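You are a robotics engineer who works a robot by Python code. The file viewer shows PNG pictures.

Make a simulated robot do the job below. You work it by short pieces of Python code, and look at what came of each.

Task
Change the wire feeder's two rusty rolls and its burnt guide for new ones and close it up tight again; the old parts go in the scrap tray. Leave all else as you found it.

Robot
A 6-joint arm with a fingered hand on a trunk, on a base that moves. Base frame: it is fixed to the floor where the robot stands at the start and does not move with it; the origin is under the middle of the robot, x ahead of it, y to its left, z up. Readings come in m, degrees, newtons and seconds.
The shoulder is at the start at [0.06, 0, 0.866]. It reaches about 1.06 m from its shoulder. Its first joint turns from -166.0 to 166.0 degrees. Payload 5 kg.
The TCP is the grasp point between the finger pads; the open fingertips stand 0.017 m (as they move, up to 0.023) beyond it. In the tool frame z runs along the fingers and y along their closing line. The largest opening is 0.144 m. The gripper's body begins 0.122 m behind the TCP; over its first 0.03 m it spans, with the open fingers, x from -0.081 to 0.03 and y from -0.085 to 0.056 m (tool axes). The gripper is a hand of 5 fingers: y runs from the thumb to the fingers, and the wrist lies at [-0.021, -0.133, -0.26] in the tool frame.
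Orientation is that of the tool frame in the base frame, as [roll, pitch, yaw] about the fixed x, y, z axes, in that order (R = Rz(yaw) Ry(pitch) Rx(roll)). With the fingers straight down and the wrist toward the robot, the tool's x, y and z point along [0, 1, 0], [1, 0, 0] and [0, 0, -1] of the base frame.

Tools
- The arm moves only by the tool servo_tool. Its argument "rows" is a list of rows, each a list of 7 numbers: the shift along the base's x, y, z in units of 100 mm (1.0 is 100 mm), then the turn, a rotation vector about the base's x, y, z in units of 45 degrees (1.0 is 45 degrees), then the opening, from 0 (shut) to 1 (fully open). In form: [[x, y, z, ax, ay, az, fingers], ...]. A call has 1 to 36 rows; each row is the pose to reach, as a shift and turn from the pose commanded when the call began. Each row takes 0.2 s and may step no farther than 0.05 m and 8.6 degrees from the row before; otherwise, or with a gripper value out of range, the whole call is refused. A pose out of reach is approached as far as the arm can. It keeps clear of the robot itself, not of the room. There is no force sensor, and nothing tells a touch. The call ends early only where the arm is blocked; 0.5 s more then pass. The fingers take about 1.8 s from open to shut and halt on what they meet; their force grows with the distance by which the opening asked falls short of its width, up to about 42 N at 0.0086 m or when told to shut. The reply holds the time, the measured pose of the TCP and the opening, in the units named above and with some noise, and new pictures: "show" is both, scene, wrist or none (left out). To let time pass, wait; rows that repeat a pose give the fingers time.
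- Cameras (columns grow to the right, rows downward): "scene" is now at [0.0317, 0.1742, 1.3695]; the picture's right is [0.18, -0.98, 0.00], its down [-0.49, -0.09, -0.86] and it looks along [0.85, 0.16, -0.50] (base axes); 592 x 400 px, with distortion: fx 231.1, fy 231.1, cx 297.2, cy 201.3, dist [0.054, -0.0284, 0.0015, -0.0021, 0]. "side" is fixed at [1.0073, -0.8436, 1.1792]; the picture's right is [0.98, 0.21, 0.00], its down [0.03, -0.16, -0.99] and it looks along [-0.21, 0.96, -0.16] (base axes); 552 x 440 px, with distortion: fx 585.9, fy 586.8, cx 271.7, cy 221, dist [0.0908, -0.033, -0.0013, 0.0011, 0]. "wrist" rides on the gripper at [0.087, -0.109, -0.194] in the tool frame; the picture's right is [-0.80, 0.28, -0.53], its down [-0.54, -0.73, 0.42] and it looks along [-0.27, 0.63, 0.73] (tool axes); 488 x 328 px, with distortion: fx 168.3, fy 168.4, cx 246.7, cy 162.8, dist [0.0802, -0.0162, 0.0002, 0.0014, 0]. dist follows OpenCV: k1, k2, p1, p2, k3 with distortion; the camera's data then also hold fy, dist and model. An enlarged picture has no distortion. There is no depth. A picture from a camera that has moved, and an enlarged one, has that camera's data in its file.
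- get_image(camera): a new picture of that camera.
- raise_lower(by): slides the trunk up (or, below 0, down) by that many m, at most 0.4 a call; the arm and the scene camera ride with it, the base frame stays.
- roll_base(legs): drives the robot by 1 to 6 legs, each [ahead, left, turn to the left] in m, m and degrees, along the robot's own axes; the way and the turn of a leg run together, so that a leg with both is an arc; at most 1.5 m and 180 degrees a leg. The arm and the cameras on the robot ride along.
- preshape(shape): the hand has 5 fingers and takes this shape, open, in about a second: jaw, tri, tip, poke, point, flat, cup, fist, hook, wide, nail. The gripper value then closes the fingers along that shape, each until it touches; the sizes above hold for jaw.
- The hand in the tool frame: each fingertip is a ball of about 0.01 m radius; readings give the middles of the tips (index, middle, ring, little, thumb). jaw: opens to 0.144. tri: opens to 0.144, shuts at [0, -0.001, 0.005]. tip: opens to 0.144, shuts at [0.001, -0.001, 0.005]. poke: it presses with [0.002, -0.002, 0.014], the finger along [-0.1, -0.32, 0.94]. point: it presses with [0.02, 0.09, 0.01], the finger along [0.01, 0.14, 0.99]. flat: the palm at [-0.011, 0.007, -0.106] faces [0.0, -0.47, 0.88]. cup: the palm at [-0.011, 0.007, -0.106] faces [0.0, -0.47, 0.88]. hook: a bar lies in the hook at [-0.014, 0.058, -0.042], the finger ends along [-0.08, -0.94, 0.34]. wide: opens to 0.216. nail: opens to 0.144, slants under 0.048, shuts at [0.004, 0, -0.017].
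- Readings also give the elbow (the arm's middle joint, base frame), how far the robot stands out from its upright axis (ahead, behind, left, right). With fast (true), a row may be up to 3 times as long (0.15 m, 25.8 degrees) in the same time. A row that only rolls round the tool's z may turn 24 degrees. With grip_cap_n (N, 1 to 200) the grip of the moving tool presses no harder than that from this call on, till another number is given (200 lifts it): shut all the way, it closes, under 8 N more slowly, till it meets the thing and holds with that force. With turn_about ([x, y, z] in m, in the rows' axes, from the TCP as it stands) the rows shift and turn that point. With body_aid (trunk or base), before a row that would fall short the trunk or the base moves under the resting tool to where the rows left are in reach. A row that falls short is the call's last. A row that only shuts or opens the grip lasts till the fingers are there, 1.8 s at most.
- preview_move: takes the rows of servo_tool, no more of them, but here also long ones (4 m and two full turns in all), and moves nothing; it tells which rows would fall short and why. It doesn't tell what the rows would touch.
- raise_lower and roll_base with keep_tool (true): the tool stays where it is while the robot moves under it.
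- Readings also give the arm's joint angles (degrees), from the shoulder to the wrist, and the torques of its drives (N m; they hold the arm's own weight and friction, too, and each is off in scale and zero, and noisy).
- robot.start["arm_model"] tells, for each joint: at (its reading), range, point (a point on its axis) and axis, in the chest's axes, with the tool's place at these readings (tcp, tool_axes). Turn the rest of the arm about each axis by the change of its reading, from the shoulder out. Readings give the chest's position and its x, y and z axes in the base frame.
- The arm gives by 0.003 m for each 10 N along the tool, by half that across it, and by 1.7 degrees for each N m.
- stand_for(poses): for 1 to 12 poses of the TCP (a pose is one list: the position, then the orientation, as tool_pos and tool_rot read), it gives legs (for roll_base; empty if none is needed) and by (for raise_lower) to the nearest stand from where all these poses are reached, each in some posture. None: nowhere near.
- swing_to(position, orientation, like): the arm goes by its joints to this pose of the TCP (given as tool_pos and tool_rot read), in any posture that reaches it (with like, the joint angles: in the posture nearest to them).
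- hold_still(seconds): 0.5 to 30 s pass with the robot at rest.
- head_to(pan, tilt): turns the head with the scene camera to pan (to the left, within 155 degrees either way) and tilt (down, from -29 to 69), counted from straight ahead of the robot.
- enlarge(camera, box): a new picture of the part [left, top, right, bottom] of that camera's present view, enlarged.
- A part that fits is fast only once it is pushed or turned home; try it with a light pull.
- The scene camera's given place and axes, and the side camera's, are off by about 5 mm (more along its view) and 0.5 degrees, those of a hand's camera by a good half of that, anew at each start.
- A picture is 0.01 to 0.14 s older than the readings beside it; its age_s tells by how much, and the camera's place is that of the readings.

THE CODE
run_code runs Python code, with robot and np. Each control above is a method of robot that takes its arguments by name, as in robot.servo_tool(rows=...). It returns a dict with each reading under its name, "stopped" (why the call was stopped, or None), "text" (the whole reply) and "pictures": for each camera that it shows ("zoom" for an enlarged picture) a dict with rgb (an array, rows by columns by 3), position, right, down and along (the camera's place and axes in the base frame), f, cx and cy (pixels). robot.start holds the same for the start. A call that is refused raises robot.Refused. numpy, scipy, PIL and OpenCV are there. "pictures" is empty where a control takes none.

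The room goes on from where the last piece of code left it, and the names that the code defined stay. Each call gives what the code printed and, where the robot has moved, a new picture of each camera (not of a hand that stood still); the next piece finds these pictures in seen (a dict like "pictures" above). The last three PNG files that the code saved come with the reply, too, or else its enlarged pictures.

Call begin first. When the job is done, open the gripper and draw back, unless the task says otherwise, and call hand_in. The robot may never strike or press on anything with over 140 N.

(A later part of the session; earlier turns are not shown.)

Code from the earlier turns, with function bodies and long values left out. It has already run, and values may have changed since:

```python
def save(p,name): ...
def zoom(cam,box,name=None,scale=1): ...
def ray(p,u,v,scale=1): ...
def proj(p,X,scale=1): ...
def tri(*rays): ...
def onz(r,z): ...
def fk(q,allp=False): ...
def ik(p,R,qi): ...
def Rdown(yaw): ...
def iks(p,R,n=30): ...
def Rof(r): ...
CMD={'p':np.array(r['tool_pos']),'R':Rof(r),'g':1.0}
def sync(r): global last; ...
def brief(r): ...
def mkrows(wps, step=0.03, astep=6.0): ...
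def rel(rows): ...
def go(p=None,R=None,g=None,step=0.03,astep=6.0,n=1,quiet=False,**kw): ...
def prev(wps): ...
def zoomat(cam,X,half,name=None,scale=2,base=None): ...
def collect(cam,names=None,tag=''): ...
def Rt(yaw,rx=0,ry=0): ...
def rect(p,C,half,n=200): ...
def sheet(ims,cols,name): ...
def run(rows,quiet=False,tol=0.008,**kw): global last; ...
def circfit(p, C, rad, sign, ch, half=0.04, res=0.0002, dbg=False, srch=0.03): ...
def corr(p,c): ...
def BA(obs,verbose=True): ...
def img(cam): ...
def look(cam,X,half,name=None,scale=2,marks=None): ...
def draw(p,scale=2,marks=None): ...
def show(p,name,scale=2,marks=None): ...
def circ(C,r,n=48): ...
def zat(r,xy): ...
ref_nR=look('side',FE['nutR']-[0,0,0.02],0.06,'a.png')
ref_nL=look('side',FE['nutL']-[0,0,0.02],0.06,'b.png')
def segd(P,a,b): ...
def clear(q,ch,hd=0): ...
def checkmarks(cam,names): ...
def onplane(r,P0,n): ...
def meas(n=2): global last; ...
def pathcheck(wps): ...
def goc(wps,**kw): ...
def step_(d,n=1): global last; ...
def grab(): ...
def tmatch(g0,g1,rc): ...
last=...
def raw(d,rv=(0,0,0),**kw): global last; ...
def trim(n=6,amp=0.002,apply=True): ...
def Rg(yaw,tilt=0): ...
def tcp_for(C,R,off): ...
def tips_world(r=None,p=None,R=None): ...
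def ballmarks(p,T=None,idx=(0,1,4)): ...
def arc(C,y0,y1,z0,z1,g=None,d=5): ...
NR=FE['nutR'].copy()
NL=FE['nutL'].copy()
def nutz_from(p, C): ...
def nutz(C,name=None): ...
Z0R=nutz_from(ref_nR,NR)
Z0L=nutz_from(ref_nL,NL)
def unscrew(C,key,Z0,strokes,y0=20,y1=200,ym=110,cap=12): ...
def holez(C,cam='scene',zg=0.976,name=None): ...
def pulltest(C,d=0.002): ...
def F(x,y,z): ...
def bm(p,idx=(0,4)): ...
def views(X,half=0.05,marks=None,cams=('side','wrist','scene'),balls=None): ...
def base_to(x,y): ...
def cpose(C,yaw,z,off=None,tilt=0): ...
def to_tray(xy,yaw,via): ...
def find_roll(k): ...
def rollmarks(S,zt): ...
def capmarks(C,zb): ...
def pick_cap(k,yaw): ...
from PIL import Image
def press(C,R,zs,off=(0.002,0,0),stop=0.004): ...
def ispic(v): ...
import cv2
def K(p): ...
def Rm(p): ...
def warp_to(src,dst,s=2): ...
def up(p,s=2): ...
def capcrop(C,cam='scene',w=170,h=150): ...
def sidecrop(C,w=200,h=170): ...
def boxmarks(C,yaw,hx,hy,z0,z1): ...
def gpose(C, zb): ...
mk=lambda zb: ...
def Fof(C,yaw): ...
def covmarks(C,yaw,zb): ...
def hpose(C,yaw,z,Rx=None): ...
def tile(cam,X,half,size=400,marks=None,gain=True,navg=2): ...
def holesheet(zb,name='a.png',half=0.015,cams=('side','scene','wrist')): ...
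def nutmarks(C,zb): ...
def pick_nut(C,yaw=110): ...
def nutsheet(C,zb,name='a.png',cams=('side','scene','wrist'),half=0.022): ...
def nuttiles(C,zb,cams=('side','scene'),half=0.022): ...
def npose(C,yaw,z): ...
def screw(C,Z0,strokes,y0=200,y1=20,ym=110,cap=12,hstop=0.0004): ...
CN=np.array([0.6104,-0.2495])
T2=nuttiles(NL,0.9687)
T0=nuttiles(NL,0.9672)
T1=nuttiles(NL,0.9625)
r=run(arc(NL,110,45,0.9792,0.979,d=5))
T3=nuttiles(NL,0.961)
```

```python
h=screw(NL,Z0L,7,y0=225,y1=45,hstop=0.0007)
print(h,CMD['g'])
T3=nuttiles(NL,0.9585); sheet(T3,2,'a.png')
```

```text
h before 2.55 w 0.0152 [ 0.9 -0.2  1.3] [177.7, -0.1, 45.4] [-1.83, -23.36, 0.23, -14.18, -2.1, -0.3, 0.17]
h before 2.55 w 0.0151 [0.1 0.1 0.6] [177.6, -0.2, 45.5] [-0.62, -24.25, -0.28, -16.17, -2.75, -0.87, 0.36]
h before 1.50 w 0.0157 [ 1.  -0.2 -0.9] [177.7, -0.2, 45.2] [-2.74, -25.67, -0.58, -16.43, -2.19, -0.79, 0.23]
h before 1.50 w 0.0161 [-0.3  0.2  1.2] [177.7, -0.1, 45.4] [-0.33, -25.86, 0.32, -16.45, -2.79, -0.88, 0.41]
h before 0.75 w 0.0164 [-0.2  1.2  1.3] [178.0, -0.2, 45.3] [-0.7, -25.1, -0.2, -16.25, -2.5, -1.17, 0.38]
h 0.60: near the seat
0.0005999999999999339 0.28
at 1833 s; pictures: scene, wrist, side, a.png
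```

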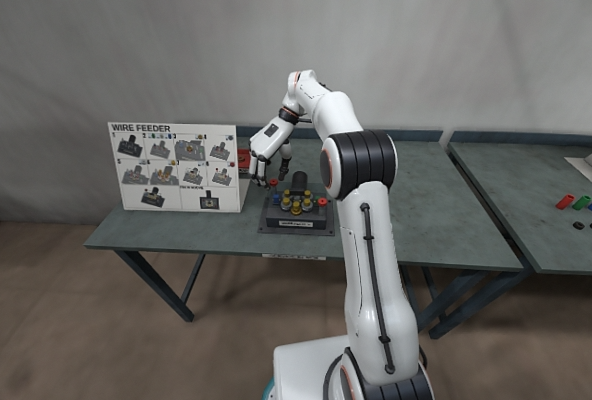

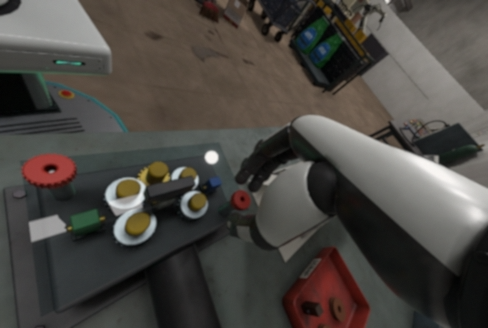

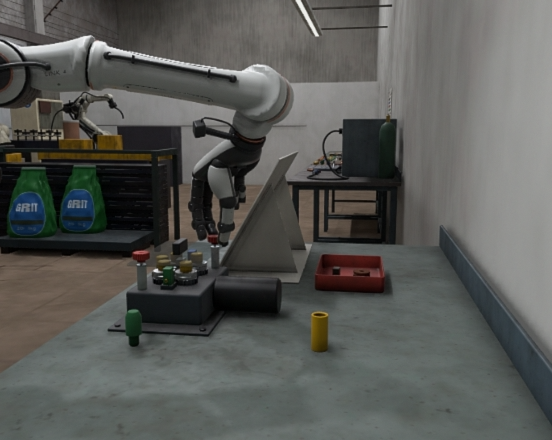

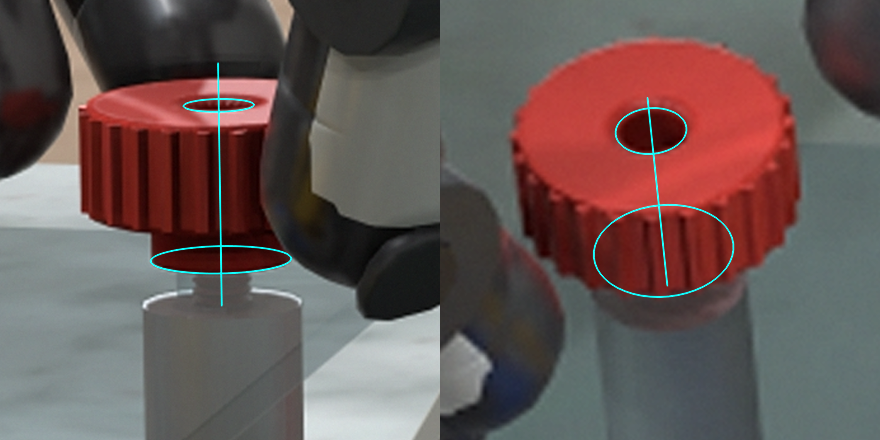

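```python
from scipy.ndimage import map_coordinates
pw=img('wrist'); uvw=proj(pw,np.array([NL[0],NL[1],0.970]))[0]; print(uvw)
WBOX=[uvw[0]-20,uvw[1]-14,uvw[0]+20,uvw[1]+14]
def wcrop(txt=''):
    z=robot.enlarge(camera='wrist',box=WBOX)['pictures']['zoom']
    u,v=proj(z,np.array(last['tool_pos'])+[0,0,-0.005])[0]
    H,W=z['rgb'].shape[:2]
    im=np.clip(z['rgb'][H//2-90:H//2+90,W//2-100:W//2+100].astype(float)*1.6,0,255).astype(np.uint8).copy()
    cv2.putText(im,txt,(3,14),cv2.FONT_HERSHEY_SIMPLEX,0.5,(255,255,0),1); return im
go(g=0.0,grip_cap_n=12,quiet=True); go(n=1,quiet=True)
cr=[wcrop('225')]; y=225; z=CMD['p'][2]
for k in range(11):
    y2=y-16.36; r=run(arc(NL,y,y2,z,z-0.00005,d=5),quiet=True); y=y2; z-=0.00005
    print(round(y),round(r['tool_rot'][2]%360-y,1),r['joint torques'],r['grip_width'],[t[0] for t in r['fingertips'][:2]],r['fingertips'][4][0]); cr.append(wcrop('%d'%y))
sheet(cr,6,'a.png')
```

```text
[240.321  199.5435]
209 0.6 [0.04, -29.09, 0.25, -14.77, 1.86, 1.77, 0.26] 0.0189 [0.0124, -0.0125] -0.0003
192 0.3 [-0.01, -27.88, 0.14, -14.86, 1.86, 1.32, 0.19] 0.0188 [0.0124, -0.0125] 0.0006
176 0.5 [-0.79, -24.97, 0.14, -15.34, 1.83, 1.02, 0.32] 0.0187 [0.0124, -0.0125] 0.0006
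160 0.1 [-0.35, -25.42, -0.11, -16.12, 1.77, 0.63, 0.25] 0.019 [0.0118, -0.0125] 0.0006
143 0.6 [-2.55, -23.88, 0.33, -17.8, 1.61, -0.07, 0.41] 0.0189 [0.0118, -0.0125] 0.0001
127 0.6 [-1.7, -22.87, 0.06, -18.5, 0.76, -1.64, 0.36] 0.0189 [0.0118, -0.0125] 0.0001
110 0.5 [-2.46, -22.44, -0.38, -19.14, -0.13, -2.39, 0.35] 0.0189 [0.0118, -0.0125] 0.0001
94 0.6 [-0.56, -22.39, 0.02, -19.24, -1.57, -1.68, 0.25] 0.0189 [0.0118, -0.0125] 0.0008
78 0.3 [-0.7, -23.74, -0.18, -17.07, -2.09, -1.09, 0.23] 0.0186 [0.0118, -0.0117] 0.0003
61 0.4 [-0.8, -24.25, -0.23, -17.03, -2.68, -0.65, 0.21] 0.0184 [0.0118, -0.0117] 0.0003
45 0.3 [0.09, -25.43, -0.2, -15.53, -2.5, -0.38, 0.18] 0.0177 [0.0118, -0.0117] 0.0003
at 1849 s; pictures: scene, wrist, side, a.png
```

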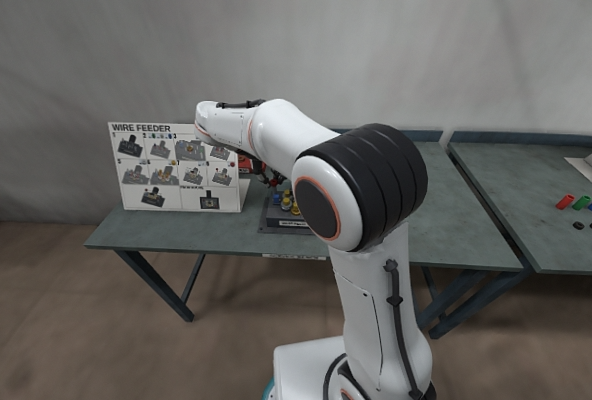

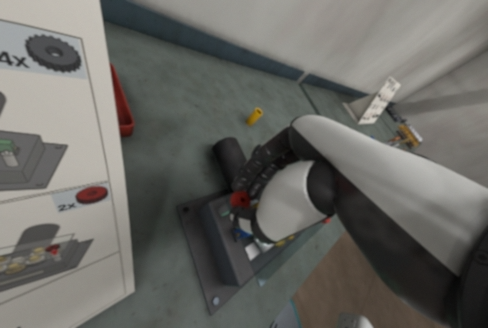

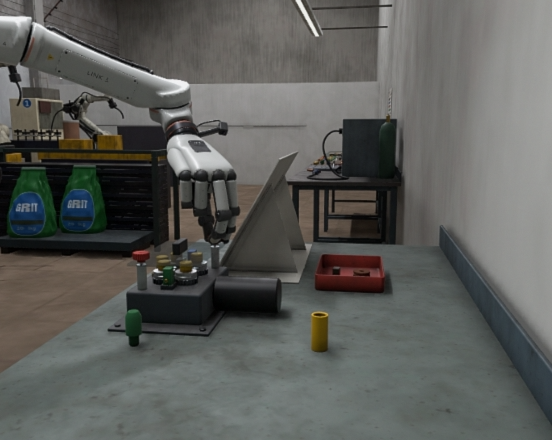

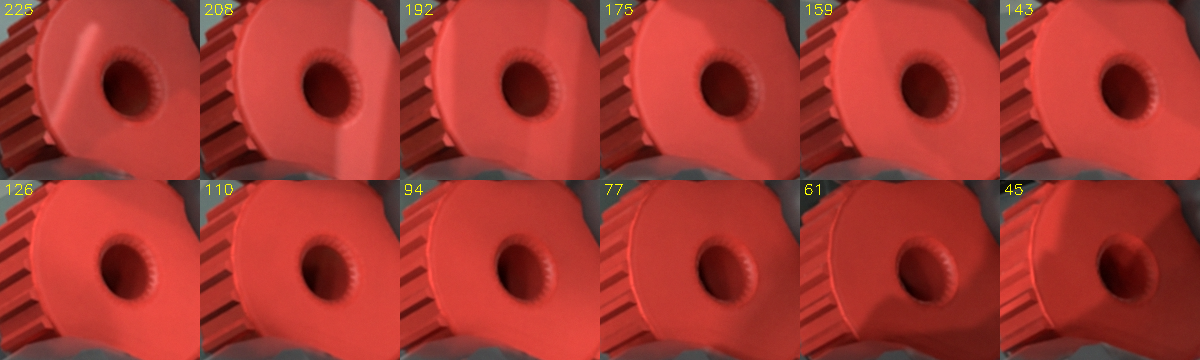

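```python
WBOX=[uvw[0]-26,uvw[1]-14,uvw[0]+14,uvw[1]+14]
def back(C,Z0,yfrom,y0,zt=None):
    z=CMD['p'][2]
    go(g=0.28,quiet=True)
    if abs(yfrom-110)>0.1: run(arc(C,yfrom,110,z,z,d=7),quiet=True)
    h=nutz(C)-Z0; z1=0.9753+max(h,0) if zt is None else zt
    q,im=tile('side',[C[0],C[1],0.963],0.018,size=440,gain=False,navg=1)
    if abs(y0-110)>0.1: run(arc(C,110,y0,z,z1,d=7),quiet=True)
    print('h %.2f'%(h*1e3)); return np.clip(im*1.6,0,255).astype(np.uint8)
def stroke(C,y0,n,cap,dy=22.5):
    go(g=0.0,grip_cap_n=cap,quiet=True); r=go(n=2,quiet=True); print('grip',r['joint torques'],r['grip_width'])
    cr=[wcrop('%d'%y0)]; y=y0; z=CMD['p'][2]
    for k in range(n):
        y2=y-dy; r=run(arc(C,y,y2,z,z-0.00003,d=5),quiet=True); y=y2; z-=0.00003
        print(round(y),round(r['tool_rot'][2]%360-y,1),r['joint torques'],r['grip_width'],[t[0] for t in r['fingertips'][:2]],r['fingertips'][4][0]); cr.append(wcrop('%d'%y))
    return y,cr
s1=back(NL,Z0L,45,225)
y,cr=stroke(NL,225,8,12)
sheet(cr,5,'a.png'); Image.fromarray(s1).save('b.png')
```

```text
h 0.05
grip [0.6, -31.58, 0.69, -14.26, 1.35, 2.1, 0.39] 0.018
202 0.2 [1.36, -29.06, 0.14, -14.69, 1.27, 1.07, 0.14] 0.0184 [0.0123, -0.0128] -0.0023
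180 0.6 [2.01, -25.95, -0.27, -15.66, 1.09, 0.33, 0.18] 0.0171 [0.0117, -0.0129] -0.0023
158 0.4 [1.12, -24.16, 0.05, -16.5, 1.14, -0.43, 0.15] 0.0173 [0.0131, -0.0129] -0.0023
135 0.5 [-0.35, -21.31, 0.36, -16.15, 0.62, -0.44, 0.37] 0.0166 [0.0131, -0.0122] -0.003
112 0.7 [0.06, -21.34, 0.6, -15.94, -0.51, -1.66, 0.35] 0.0167 [0.0131, -0.0122] -0.0021
90 0.6 [-2.07, -21.73, -0.03, -16.6, -0.65, -0.86, 0.41] 0.0167 [0.0131, -0.0114] -0.0003
68 0.7 [-0.79, -22.91, -0.06, -15.09, -1.72, 0.09, 0.17] 0.0165 [0.0129, -0.0114] -0.0003
45 0.6 [-1.42, -24.42, -0.28, -13.64, -1.71, 0.26, 0.16] 0.0147 [0.0129, -0.0121] -0.0019
at 1872 s; pictures: scene, wrist, side, a.png, b.png
```

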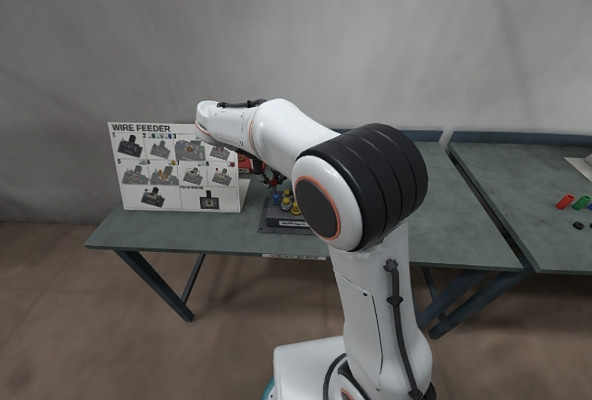

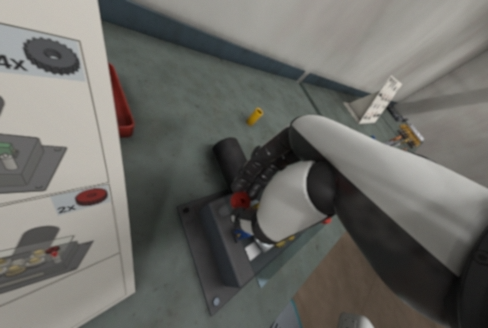

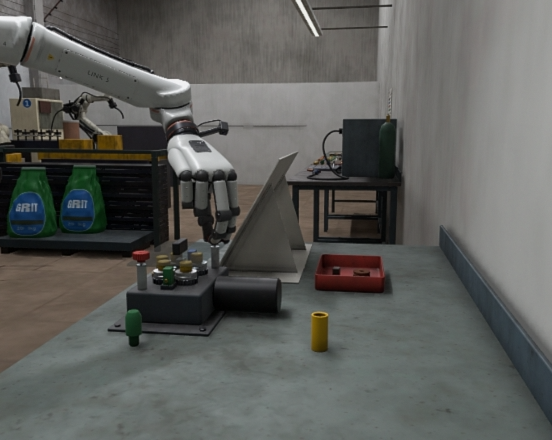

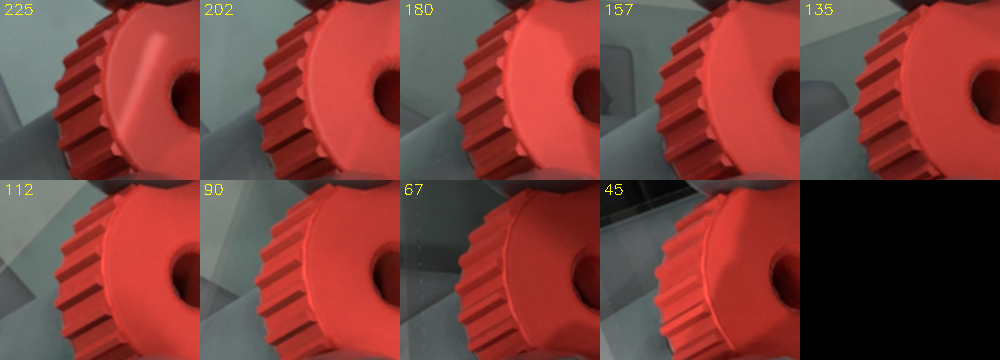

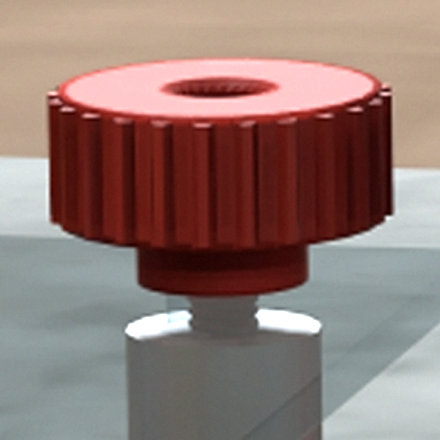

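```python
ANG=np.radians(np.linspace(-80,80,641))
def strip(C,zc=0.9685,r=0.0137,hz=0.002,n=14):
    p=look('side',np.array([C[0],C[1],0.965]),0.03)
    d=p['position'][:2]-C[:2]; a0=np.arctan2(d[1],d[0])
    rows=[]
    for z in np.linspace(zc+hz,zc-hz,n):
        X=np.c_[C[0]+r*np.cos(a0+ANG),C[1]+r*np.sin(a0+ANG),np.full(len(ANG),z)]
        uv=proj(p,X); rows.append(np.stack([map_coordinates(p['rgb'][...,c].astype(float),[uv[:,1],uv[:,0]],order=1) for c in range(3)],-1))
    im=np.array(rows); im=np.repeat(im,2,0)
    return np.clip(im*3.0,0,255).astype(np.uint8)
def lab(im,t):
    im=im.copy(); cv2.putText(im,t,(2,18),cv2.FONT_HERSHEY_SIMPLEX,0.5,(255,255,0),1); return im
def slow(C,y0,y1,cap,dy=4):
    S_=[lab(strip(C),'open')]
    go(g=0.0,grip_cap_n=cap,quiet=True); r=go(n=2,quiet=True); print('grip',r['joint torques'],r['grip_width']); S_.append(lab(strip(C),'%d'%y0))
    y=y0; z=CMD['p'][2]
    while y>y1+0.1:
        r=run(arc(C,y,y-dy,z,z,d=5),quiet=True); y-=dy
        print(round(y),round(r['tool_rot'][2]%360-y,1),r['joint torques'][4:],r['grip_width'],[t[0] for t in r['fingertips'][:2]],r['fingertips'][4][0]); S_.append(lab(strip(C),'%d'%y))
    go(g=0.28,quiet=True); S_.append(lab(strip(C),'open'))
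    return y,S_
s1=back(NL,Z0L,45,135)
y,S_=slow(NL,135,87,16)
Image.fromarray(cv2.resize(np.vstack(S_),None,fx=1.8,fy=1.8)).save('a.png'); Image.fromarray(s1).save('b.png')
```

```text
h -0.05
grip [-0.47, -21.56, 0.01, -17.17, 0.79, -1.21, 0.24] 0.0172
131 0.6 [0.38, -1.73, 0.11] 0.0156 [0.0128, -0.0118] -0.0011
127 0.5 [0.22, -2.22, 0.08] 0.0171 [0.0128, -0.0126] -0.0019
123 0.5 [-0.22, -2.54, 0.23] 0.0171 [0.0134, -0.0129] -0.0019
119 0.6 [-0.18, -2.53, 0.34] 0.0162 [0.0134, -0.0129] -0.0019
115 0.5 [-0.73, -2.56, 0.34] 0.0166 [0.0134, -0.0126] -0.0035
111 1.0 [-1.14, -2.37, 0.3] 0.0167 [0.0134, -0.0126] -0.0035
107 0.7 [-1.7, -2.05, 0.14] 0.0172 [0.0121, -0.0126] 0.0058
103 0.6 [-2.04, -1.93, -0.03] 0.0167 [0.0121, -0.0134] 0.0025
99 0.4 [-2.46, -1.4, -0.09] 0.0169 [0.0117, -0.0112] 0.0021
95 0.5 [-3.01, -0.89, -0.16] 0.0171 [0.0117, -0.0112] 0.0013
91 0.5 [-3.43, -0.67, -0.08] 0.0164 [0.0117, -0.0112] 0.0001
87 0.9 [-3.75, 0.21, -0.14] 0.0165 [0.0116, -0.0113] -0.001
at 1889 s; pictures: scene, wrist, side, a.png, b.png
```

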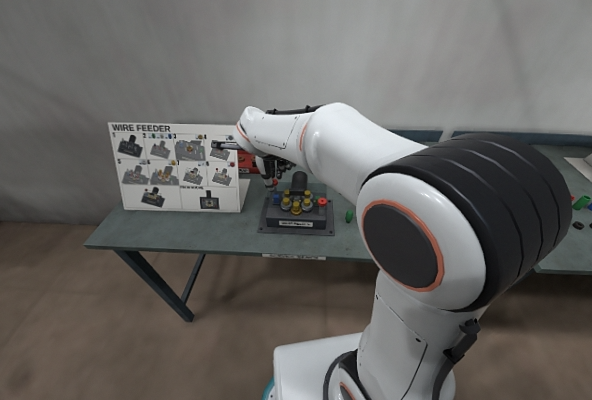

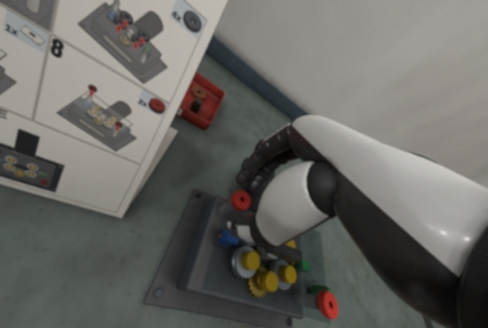

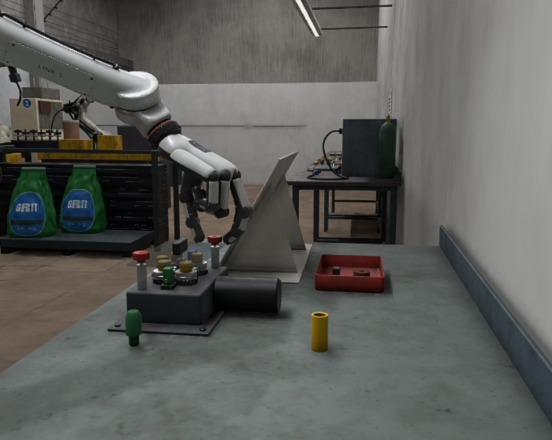

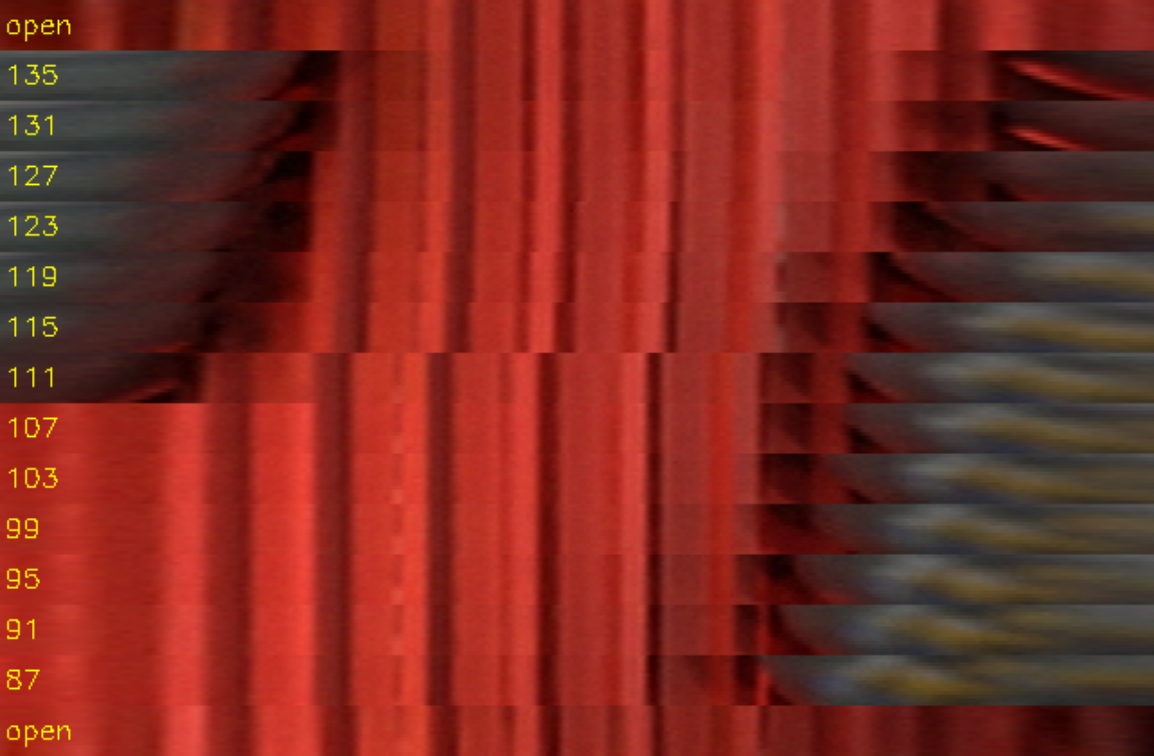

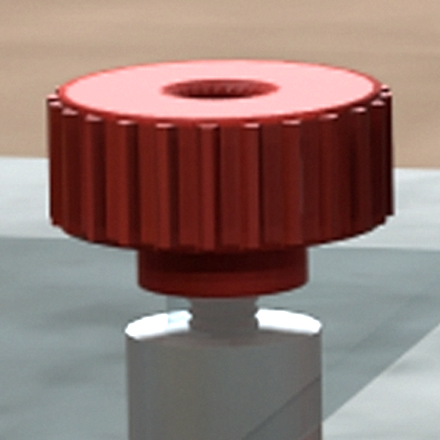

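```python
run(arc(NL,87,135,CMD['p'][2],0.9750,d=7),quiet=True)
y,S_=slow(NL,135,95,26)
Image.fromarray(cv2.resize(np.vstack(S_),None,fx=1.8,fy=1.8)).save('a.png')
s1=back(NL,Z0L,y,110,zt=0.975); Image.fromarray(s1).save('b.png')
```

```text
grip [-0.78, -21.72, 0.31, -17.39, 1.05, -1.53, 0.2] 0.0147
131 0.6 [0.64, -1.91, 0.28] 0.0145 [0.0131, -0.013] -0.0018
127 0.3 [0.11, -2.57, 0.1] 0.0144 [0.0131, -0.013] -0.0023
123 0.4 [-0.02, -2.27, 0.29] 0.0141 [0.0131, -0.0129] -0.0032
119 0.4 [-0.41, -2.67, 0.37] 0.0137 [0.0118, -0.0122] -0.0043
115 0.7 [-0.6, -2.5, 0.32] 0.0134 [0.0118, -0.0122] -0.0043
111 0.8 [-1.04, -2.33, 0.32] 0.0134 [0.0118, -0.0122] -0.003
107 0.6 [-0.9, -2.35, 0.5] 0.0135 [0.0119, -0.0122] -0.0016
103 0.6 [-0.31, -1.88, 0.53] 0.0135 [0.0119, -0.0122] -0.0016
99 0.8 [-0.44, -1.63, 0.62] 0.0136 [0.0115, -0.0122] -0.0016
95 0.4 [-1.04, 0.64, -0.14] 0.0138 [0.0104, -0.0129] 0.0171
h -0.10
at 1902 s; pictures: scene, wrist, side, a.png, b.png
```

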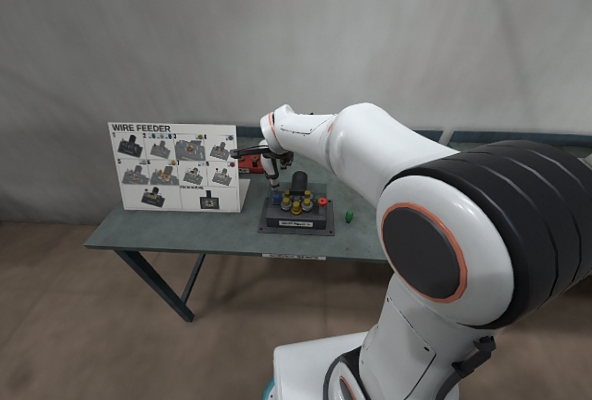

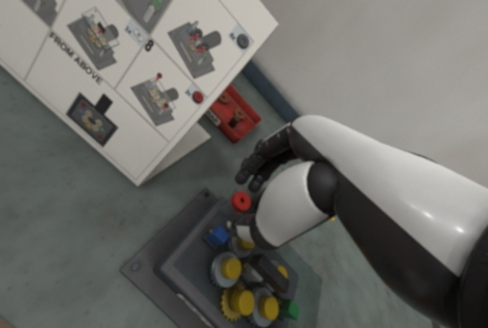

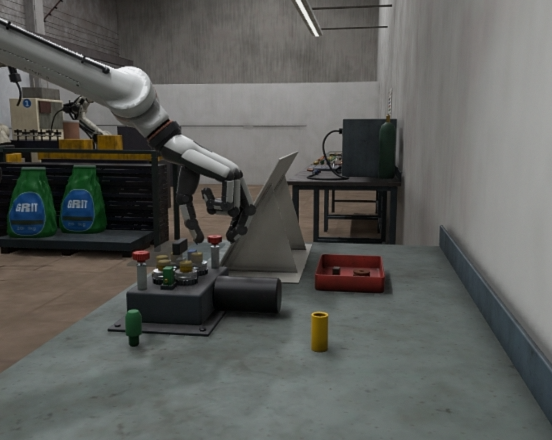

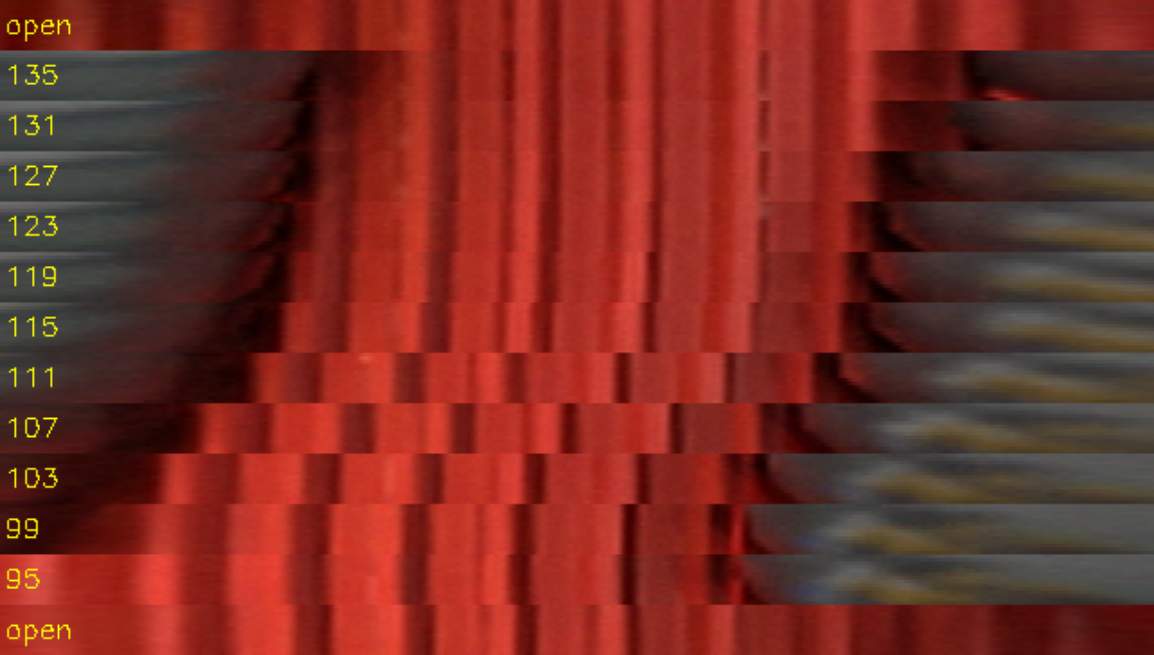

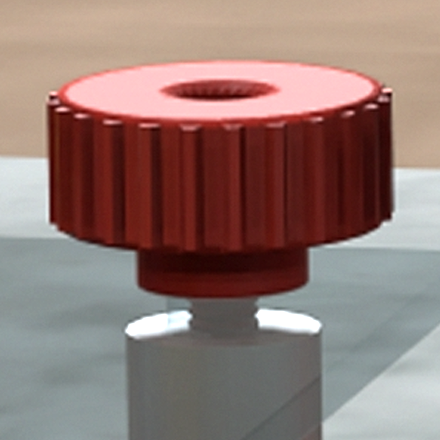

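```python
def cmpnut(C,ref,name):
    X=np.array([C[0],C[1],0.963]); p=look('side',X,0.06 )
    p2=look('side',X,0.03)
    d=(X-ref['position'])@ref['along']; size=600; f=size/2/0.018*d; uv=proj(ref,X)[0]
    q=dict(ref); q['f']=f; q['cx']=size/2-(uv[0]-ref['cx'])*f/ref['f']; q['cy']=size/2-(uv[1]-ref['cy'])*f/ref['f']; q['rgb']=np.zeros((size,size,3),np.uint8)
    a=warp_to(ref,q,1); b=warp_to(p,q,1)
    ga_=cv2.cvtColor(a,cv2.COLOR_RGB2GRAY); gb_=cv2.cvtColor(b,cv2.COLOR_RGB2GRAY)
    m=np.stack([ga_,gb_,gb_],-1)
    Image.fromarray(np.clip(np.hstack([a,b,m]).astype(float)*1.5,0,255).astype(np.uint8)).save(name)
    # centroid of the bright top face and of the red silhouette
    out=[]
    for im in (a,b):
        im=im.astype(float); red=im[...,0]-0.5*(im[...,1]+im[...,2]); w=np.clip((red-12)/10,0,1)
        w[:40]=0; yy,xx=np.mgrid[:size,:size]; out.append([(w*xx).sum()/w.sum(),(w*yy).sum()/w.sum(),w.sum()])
    print(np.round(out,1),'dz mm',-(out[1][1]-out[0][1])*0.036/size*1e3)
cmpnut(NL,ref_nL,'a.png'); cmpnut(NR,ref_nR,'b.png')
```

```text
[[   300.7    192.5 173158.8]
 [   300.7    192.8 173302.7]] dz mm -0.02044439165582901
[[   288.3    276.9 166730. ]
 [   287.7    269.2 164553.6]] dz mm 0.45970305254215305
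at 1902 s; pictures: a.png, b.png
```

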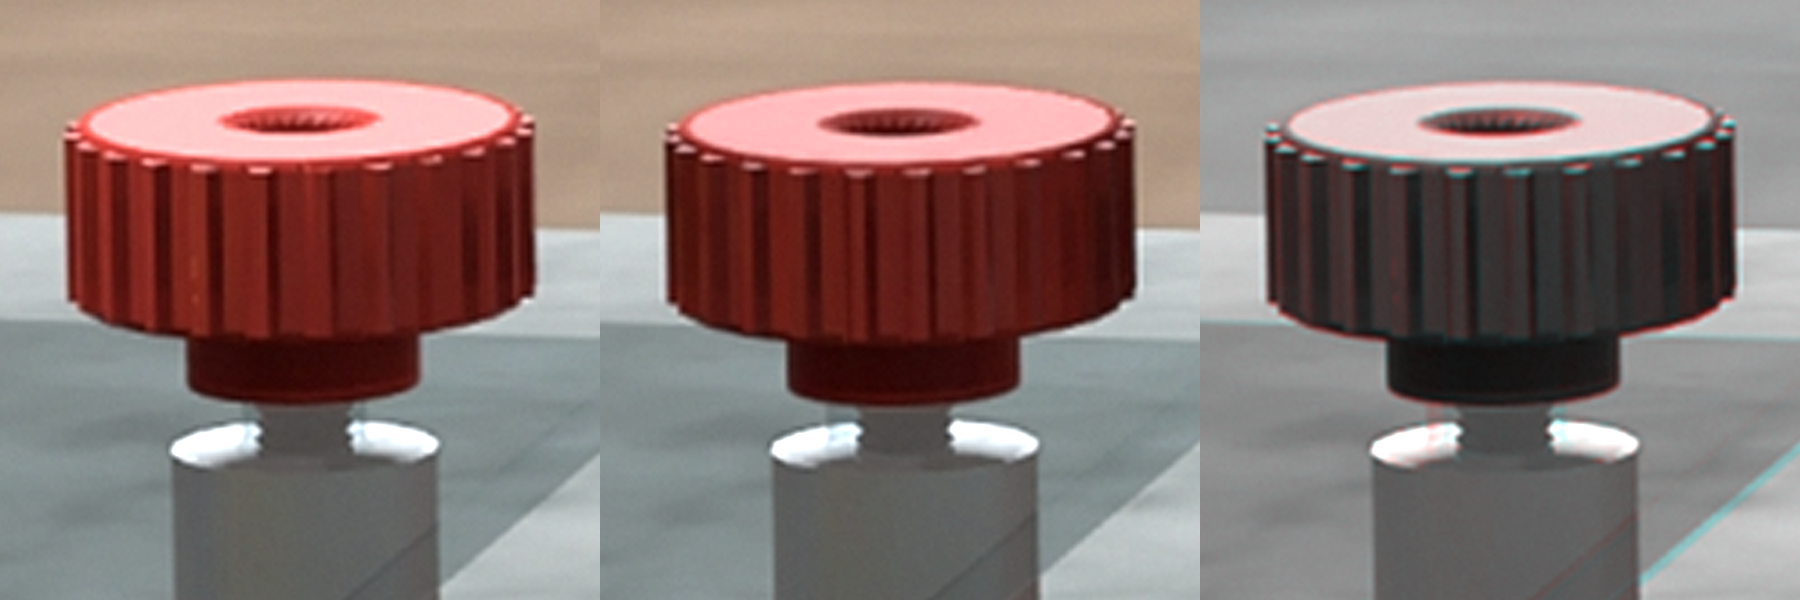

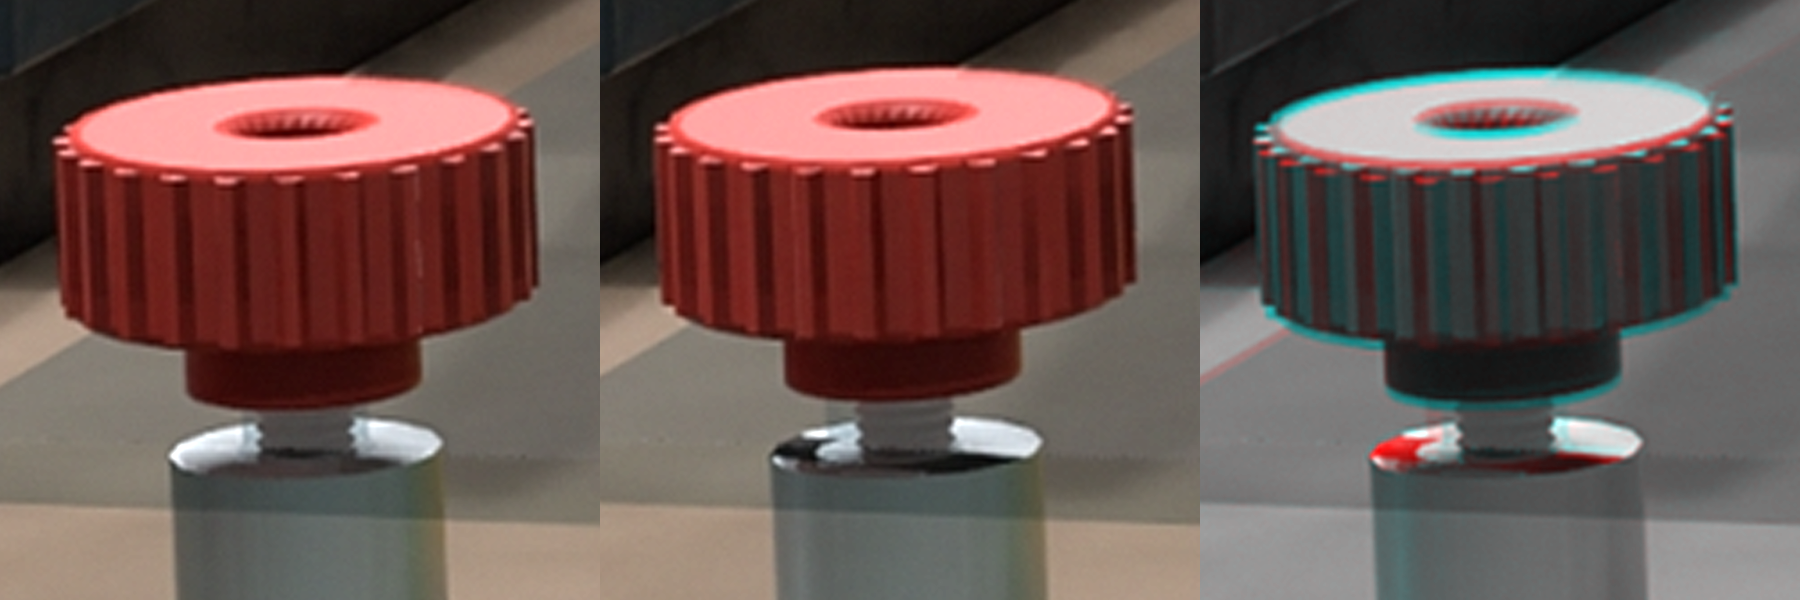

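```python
run(arc(NL,110,135,CMD['p'][2],0.9750,d=7),quiet=True)
y,S_=slow(NL,135,103,32)
Image.fromarray(cv2.resize(np.vstack(S_),None,fx=1.8,fy=1.8)).save('a.png')
s1=back(NL,Z0L,y,110,zt=0.975); cmpnut(NL,ref_nL,'b.png')
```

```text
grip [-0.66, -21.54, -0.17, -18.1, 0.73, -1.72, 0.2] 0.0146
131 0.6 [0.52, -1.85, 0.36] 0.0145 [0.0133, -0.0122] -0.0006
127 0.0 [0.12, -2.31, 0.14] 0.0144 [0.0134, -0.0128] -0.0013
123 0.7 [-0.16, -2.91, 0.15] 0.0144 [0.0134, -0.0128] -0.0023
119 0.5 [-0.34, -3.21, 0.36] 0.0138 [0.0133, -0.0128] -0.0034
115 0.6 [-0.48, -2.79, 0.36] 0.0138 [0.0133, -0.0128] -0.004
111 1.0 [-0.69, -3.15, 0.43] 0.0138 [0.0133, -0.0128] -0.0053
107 1.1 [-0.75, -2.61, 0.53] 0.0138 [0.0133, -0.0128] -0.0053
103 1.2 [-0.9, -2.2, 0.47] 0.0135 [0.0133, -0.0128] -0.0033
h -0.10
[[   300.7    192.5 173158.8]
 [   300.6    192.8 173096. ]] dz mm -0.01630522269856385
at 1912 s; pictures: scene, wrist, side, a.png, b.png
```

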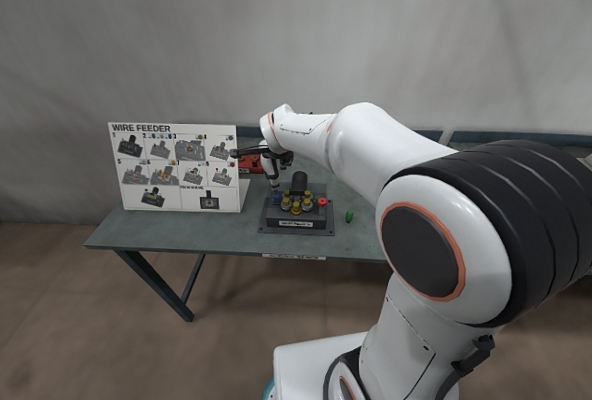

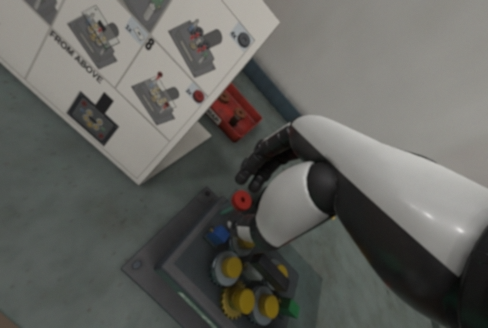

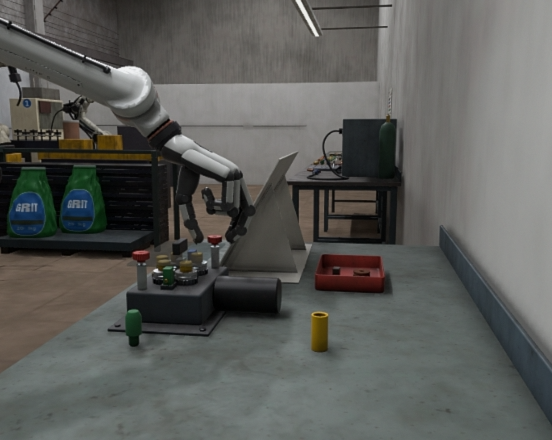

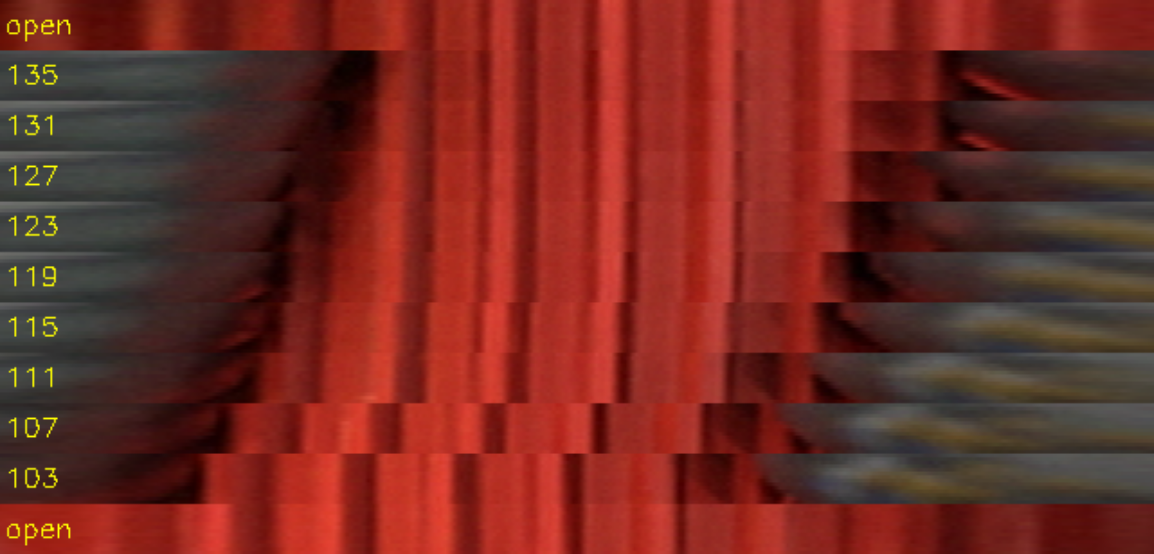

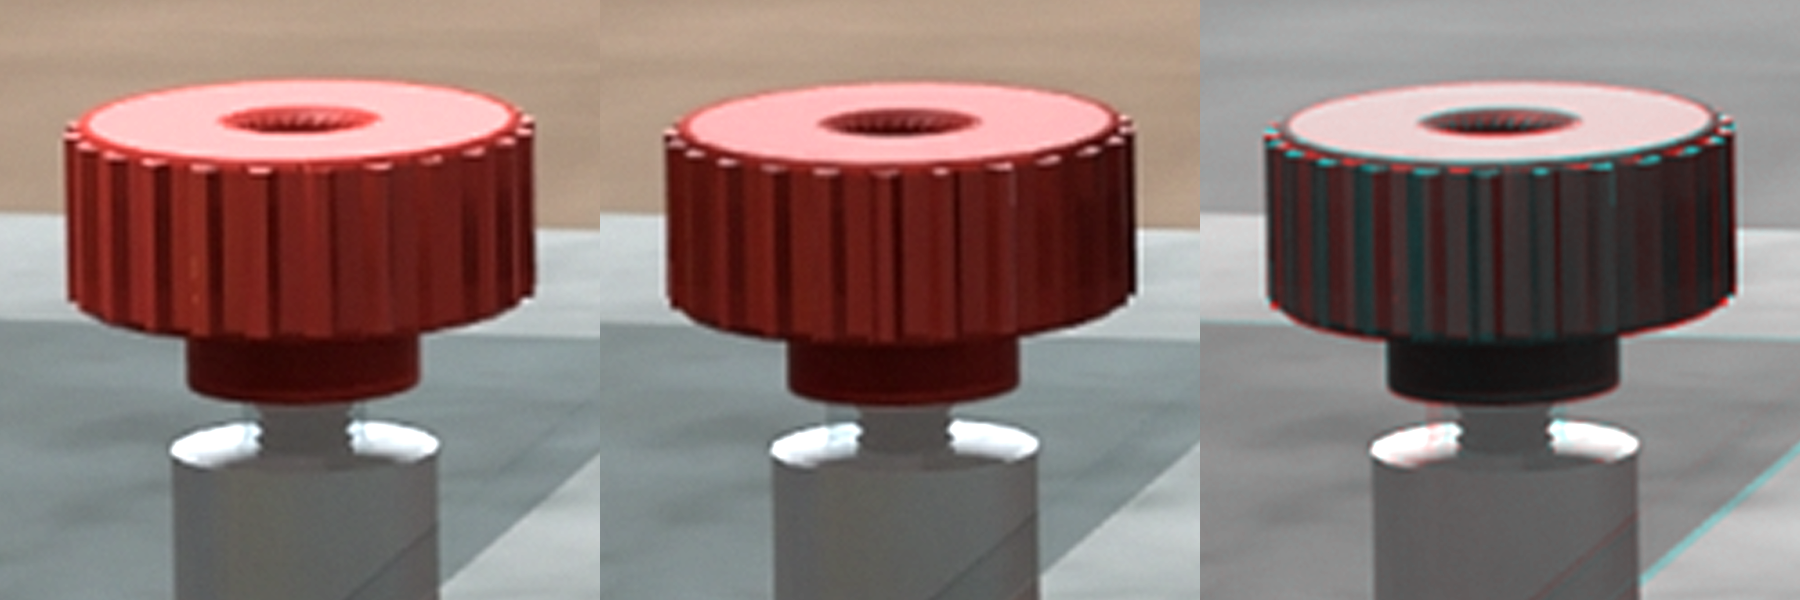

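```python
go(*npose(NL,110,1.02),step=0.01)
goc([(*npose(NR,110,1.02),None),(*npose(NR,110,0.995),None)],step=0.02); trim(8)
raw([0.0010,0.0002,0])
go(*npose(NR,110,0.9757),step=0.004,n=2)
look('wrist',np.array([NR[0],NR[1],0.97]),0.04,'c.png')
run(arc(NR,110,200,0.9757,0.9757,d=7),quiet=True)
go(g=0.0,grip_cap_n=12,quiet=True); r=go(n=2); print(r['joint torques'])
r=run(arc(NR,200,45,0.9757,0.9752,d=5)); print(r['joint torques'],r['fingertips'])
s1=back(NR,Z0R,45,135,zt=0.9752)
y,S_=slow(NR,135,95,16)
Image.fromarray(cv2.resize(np.vstack(S_),None,fx=1.8,fy=1.8)).save('a.png')
s1=back(NR,Z0R,y,110,zt=0.975); cmpnut(NR,ref_nR,'b.png')
```

```text
t 1913.7 pos [0.6655 0.2243 1.0209] rot [178.0, 0.3, 110.4] w 0.0411 q [-14.4, -0.8, 0.0, 107.0, -21.0, 41.4, 4.8] stop None
ik err 0.0000 card clear 0.096 qmin [-12. -22.   0. 110. -19.  39. -29.] qmax [  6.  -4.   0. 129.   3.  43.   2.]
t 1916.5 pos [0.5922 0.0535 0.997 ] rot [177.9, 0.0, 110.3] w 0.0411 q [6.5, -20.9, 0.0, 129.5, 3.1, 39.0, -30.2] stop None
trim [ 0.1 -0.4 -0.6] [ 0.07  0.13 -0.21]
t 1924.2 pos [0.5938 0.0536 0.9759] rot [177.9, 0.1, 110.2] w 0.0411 q [6.6, -19.8, 0.0, 131.4, 5.2, 35.6, -30.7] stop None
t 1930.9 pos [0.5934 0.0536 0.9751] rot [178.0, -0.3, -159.8] w 0.0172 q [16.2, 11.3, 0.0, 99.5, 2.9, 104.8, -152.0] stop None
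[0.11, -22.94, 0.14, -15.69, 2.22, 1.69, 0.13]
t 1937.5 pos [0.593  0.0538 0.9741] rot [178.2, -0.1, 44.9] w 0.0176 q [-17.0, -9.0, 0.0, 122.1, -64.1, 75.7, 74.6] stop None
[-0.76, -16.28, -0.12, -17.42, -2.84, -1.26, 0.36] [[0.0131, 0.016, 0.0052], [-0.0121, 0.0157, 0.0056], [-0.0358, -0.0055, -0.0924], [-0.0529, -0.007, -0.0998], [-0.0009, -0.0222, 0.0037]]
h 0.05
grip [-0.1, -14.03, 0.26, -16.45, 1.31, -0.3, 0.25] 0.0173
131 0.4 [0.98, -0.89, 0.21] 0.0174 [0.0135, -0.0125] -0.0005
127 0.4 [0.67, -1.01, 0.04] 0.0162 [0.0119, -0.0129] 0.0001
123 -0.1 [0.67, -1.32, 0.21] 0.0175 [0.0125, -0.0126] -0.001
119 0.3 [0.69, -1.07, 0.29] 0.0166 [0.0125, -0.0131] 0.0002
115 0.4 [0.17, -1.25, 0.11] 0.0171 [0.0121, -0.0128] 0.0002
111 0.1 [0.86, -1.81, 0.39] 0.0173 [0.0126, -0.0128] 0.0002
107 0.3 [0.43, -2.42, 0.32] 0.0167 [0.0117, -0.0116] 0.0002
103 0.2 [-0.17, -2.95, 0.3] 0.0167 [0.0117, -0.0116] 0.0002
99 0.1 [-0.5, -2.88, 0.21] 0.0167 [0.0117, -0.0116] 0.0002
95 -0.2 [-0.97, -2.72, 0.3] 0.0166 [0.0117, -0.0116] 0.0002
h 0.00
[[   288.3    276.9 166730. ]
 [   286.9    277.  162578.6]] dz mm -0.007846122758264754
at 1956 s; pictures: scene, wrist, side, c.png, a.png, b.png
```

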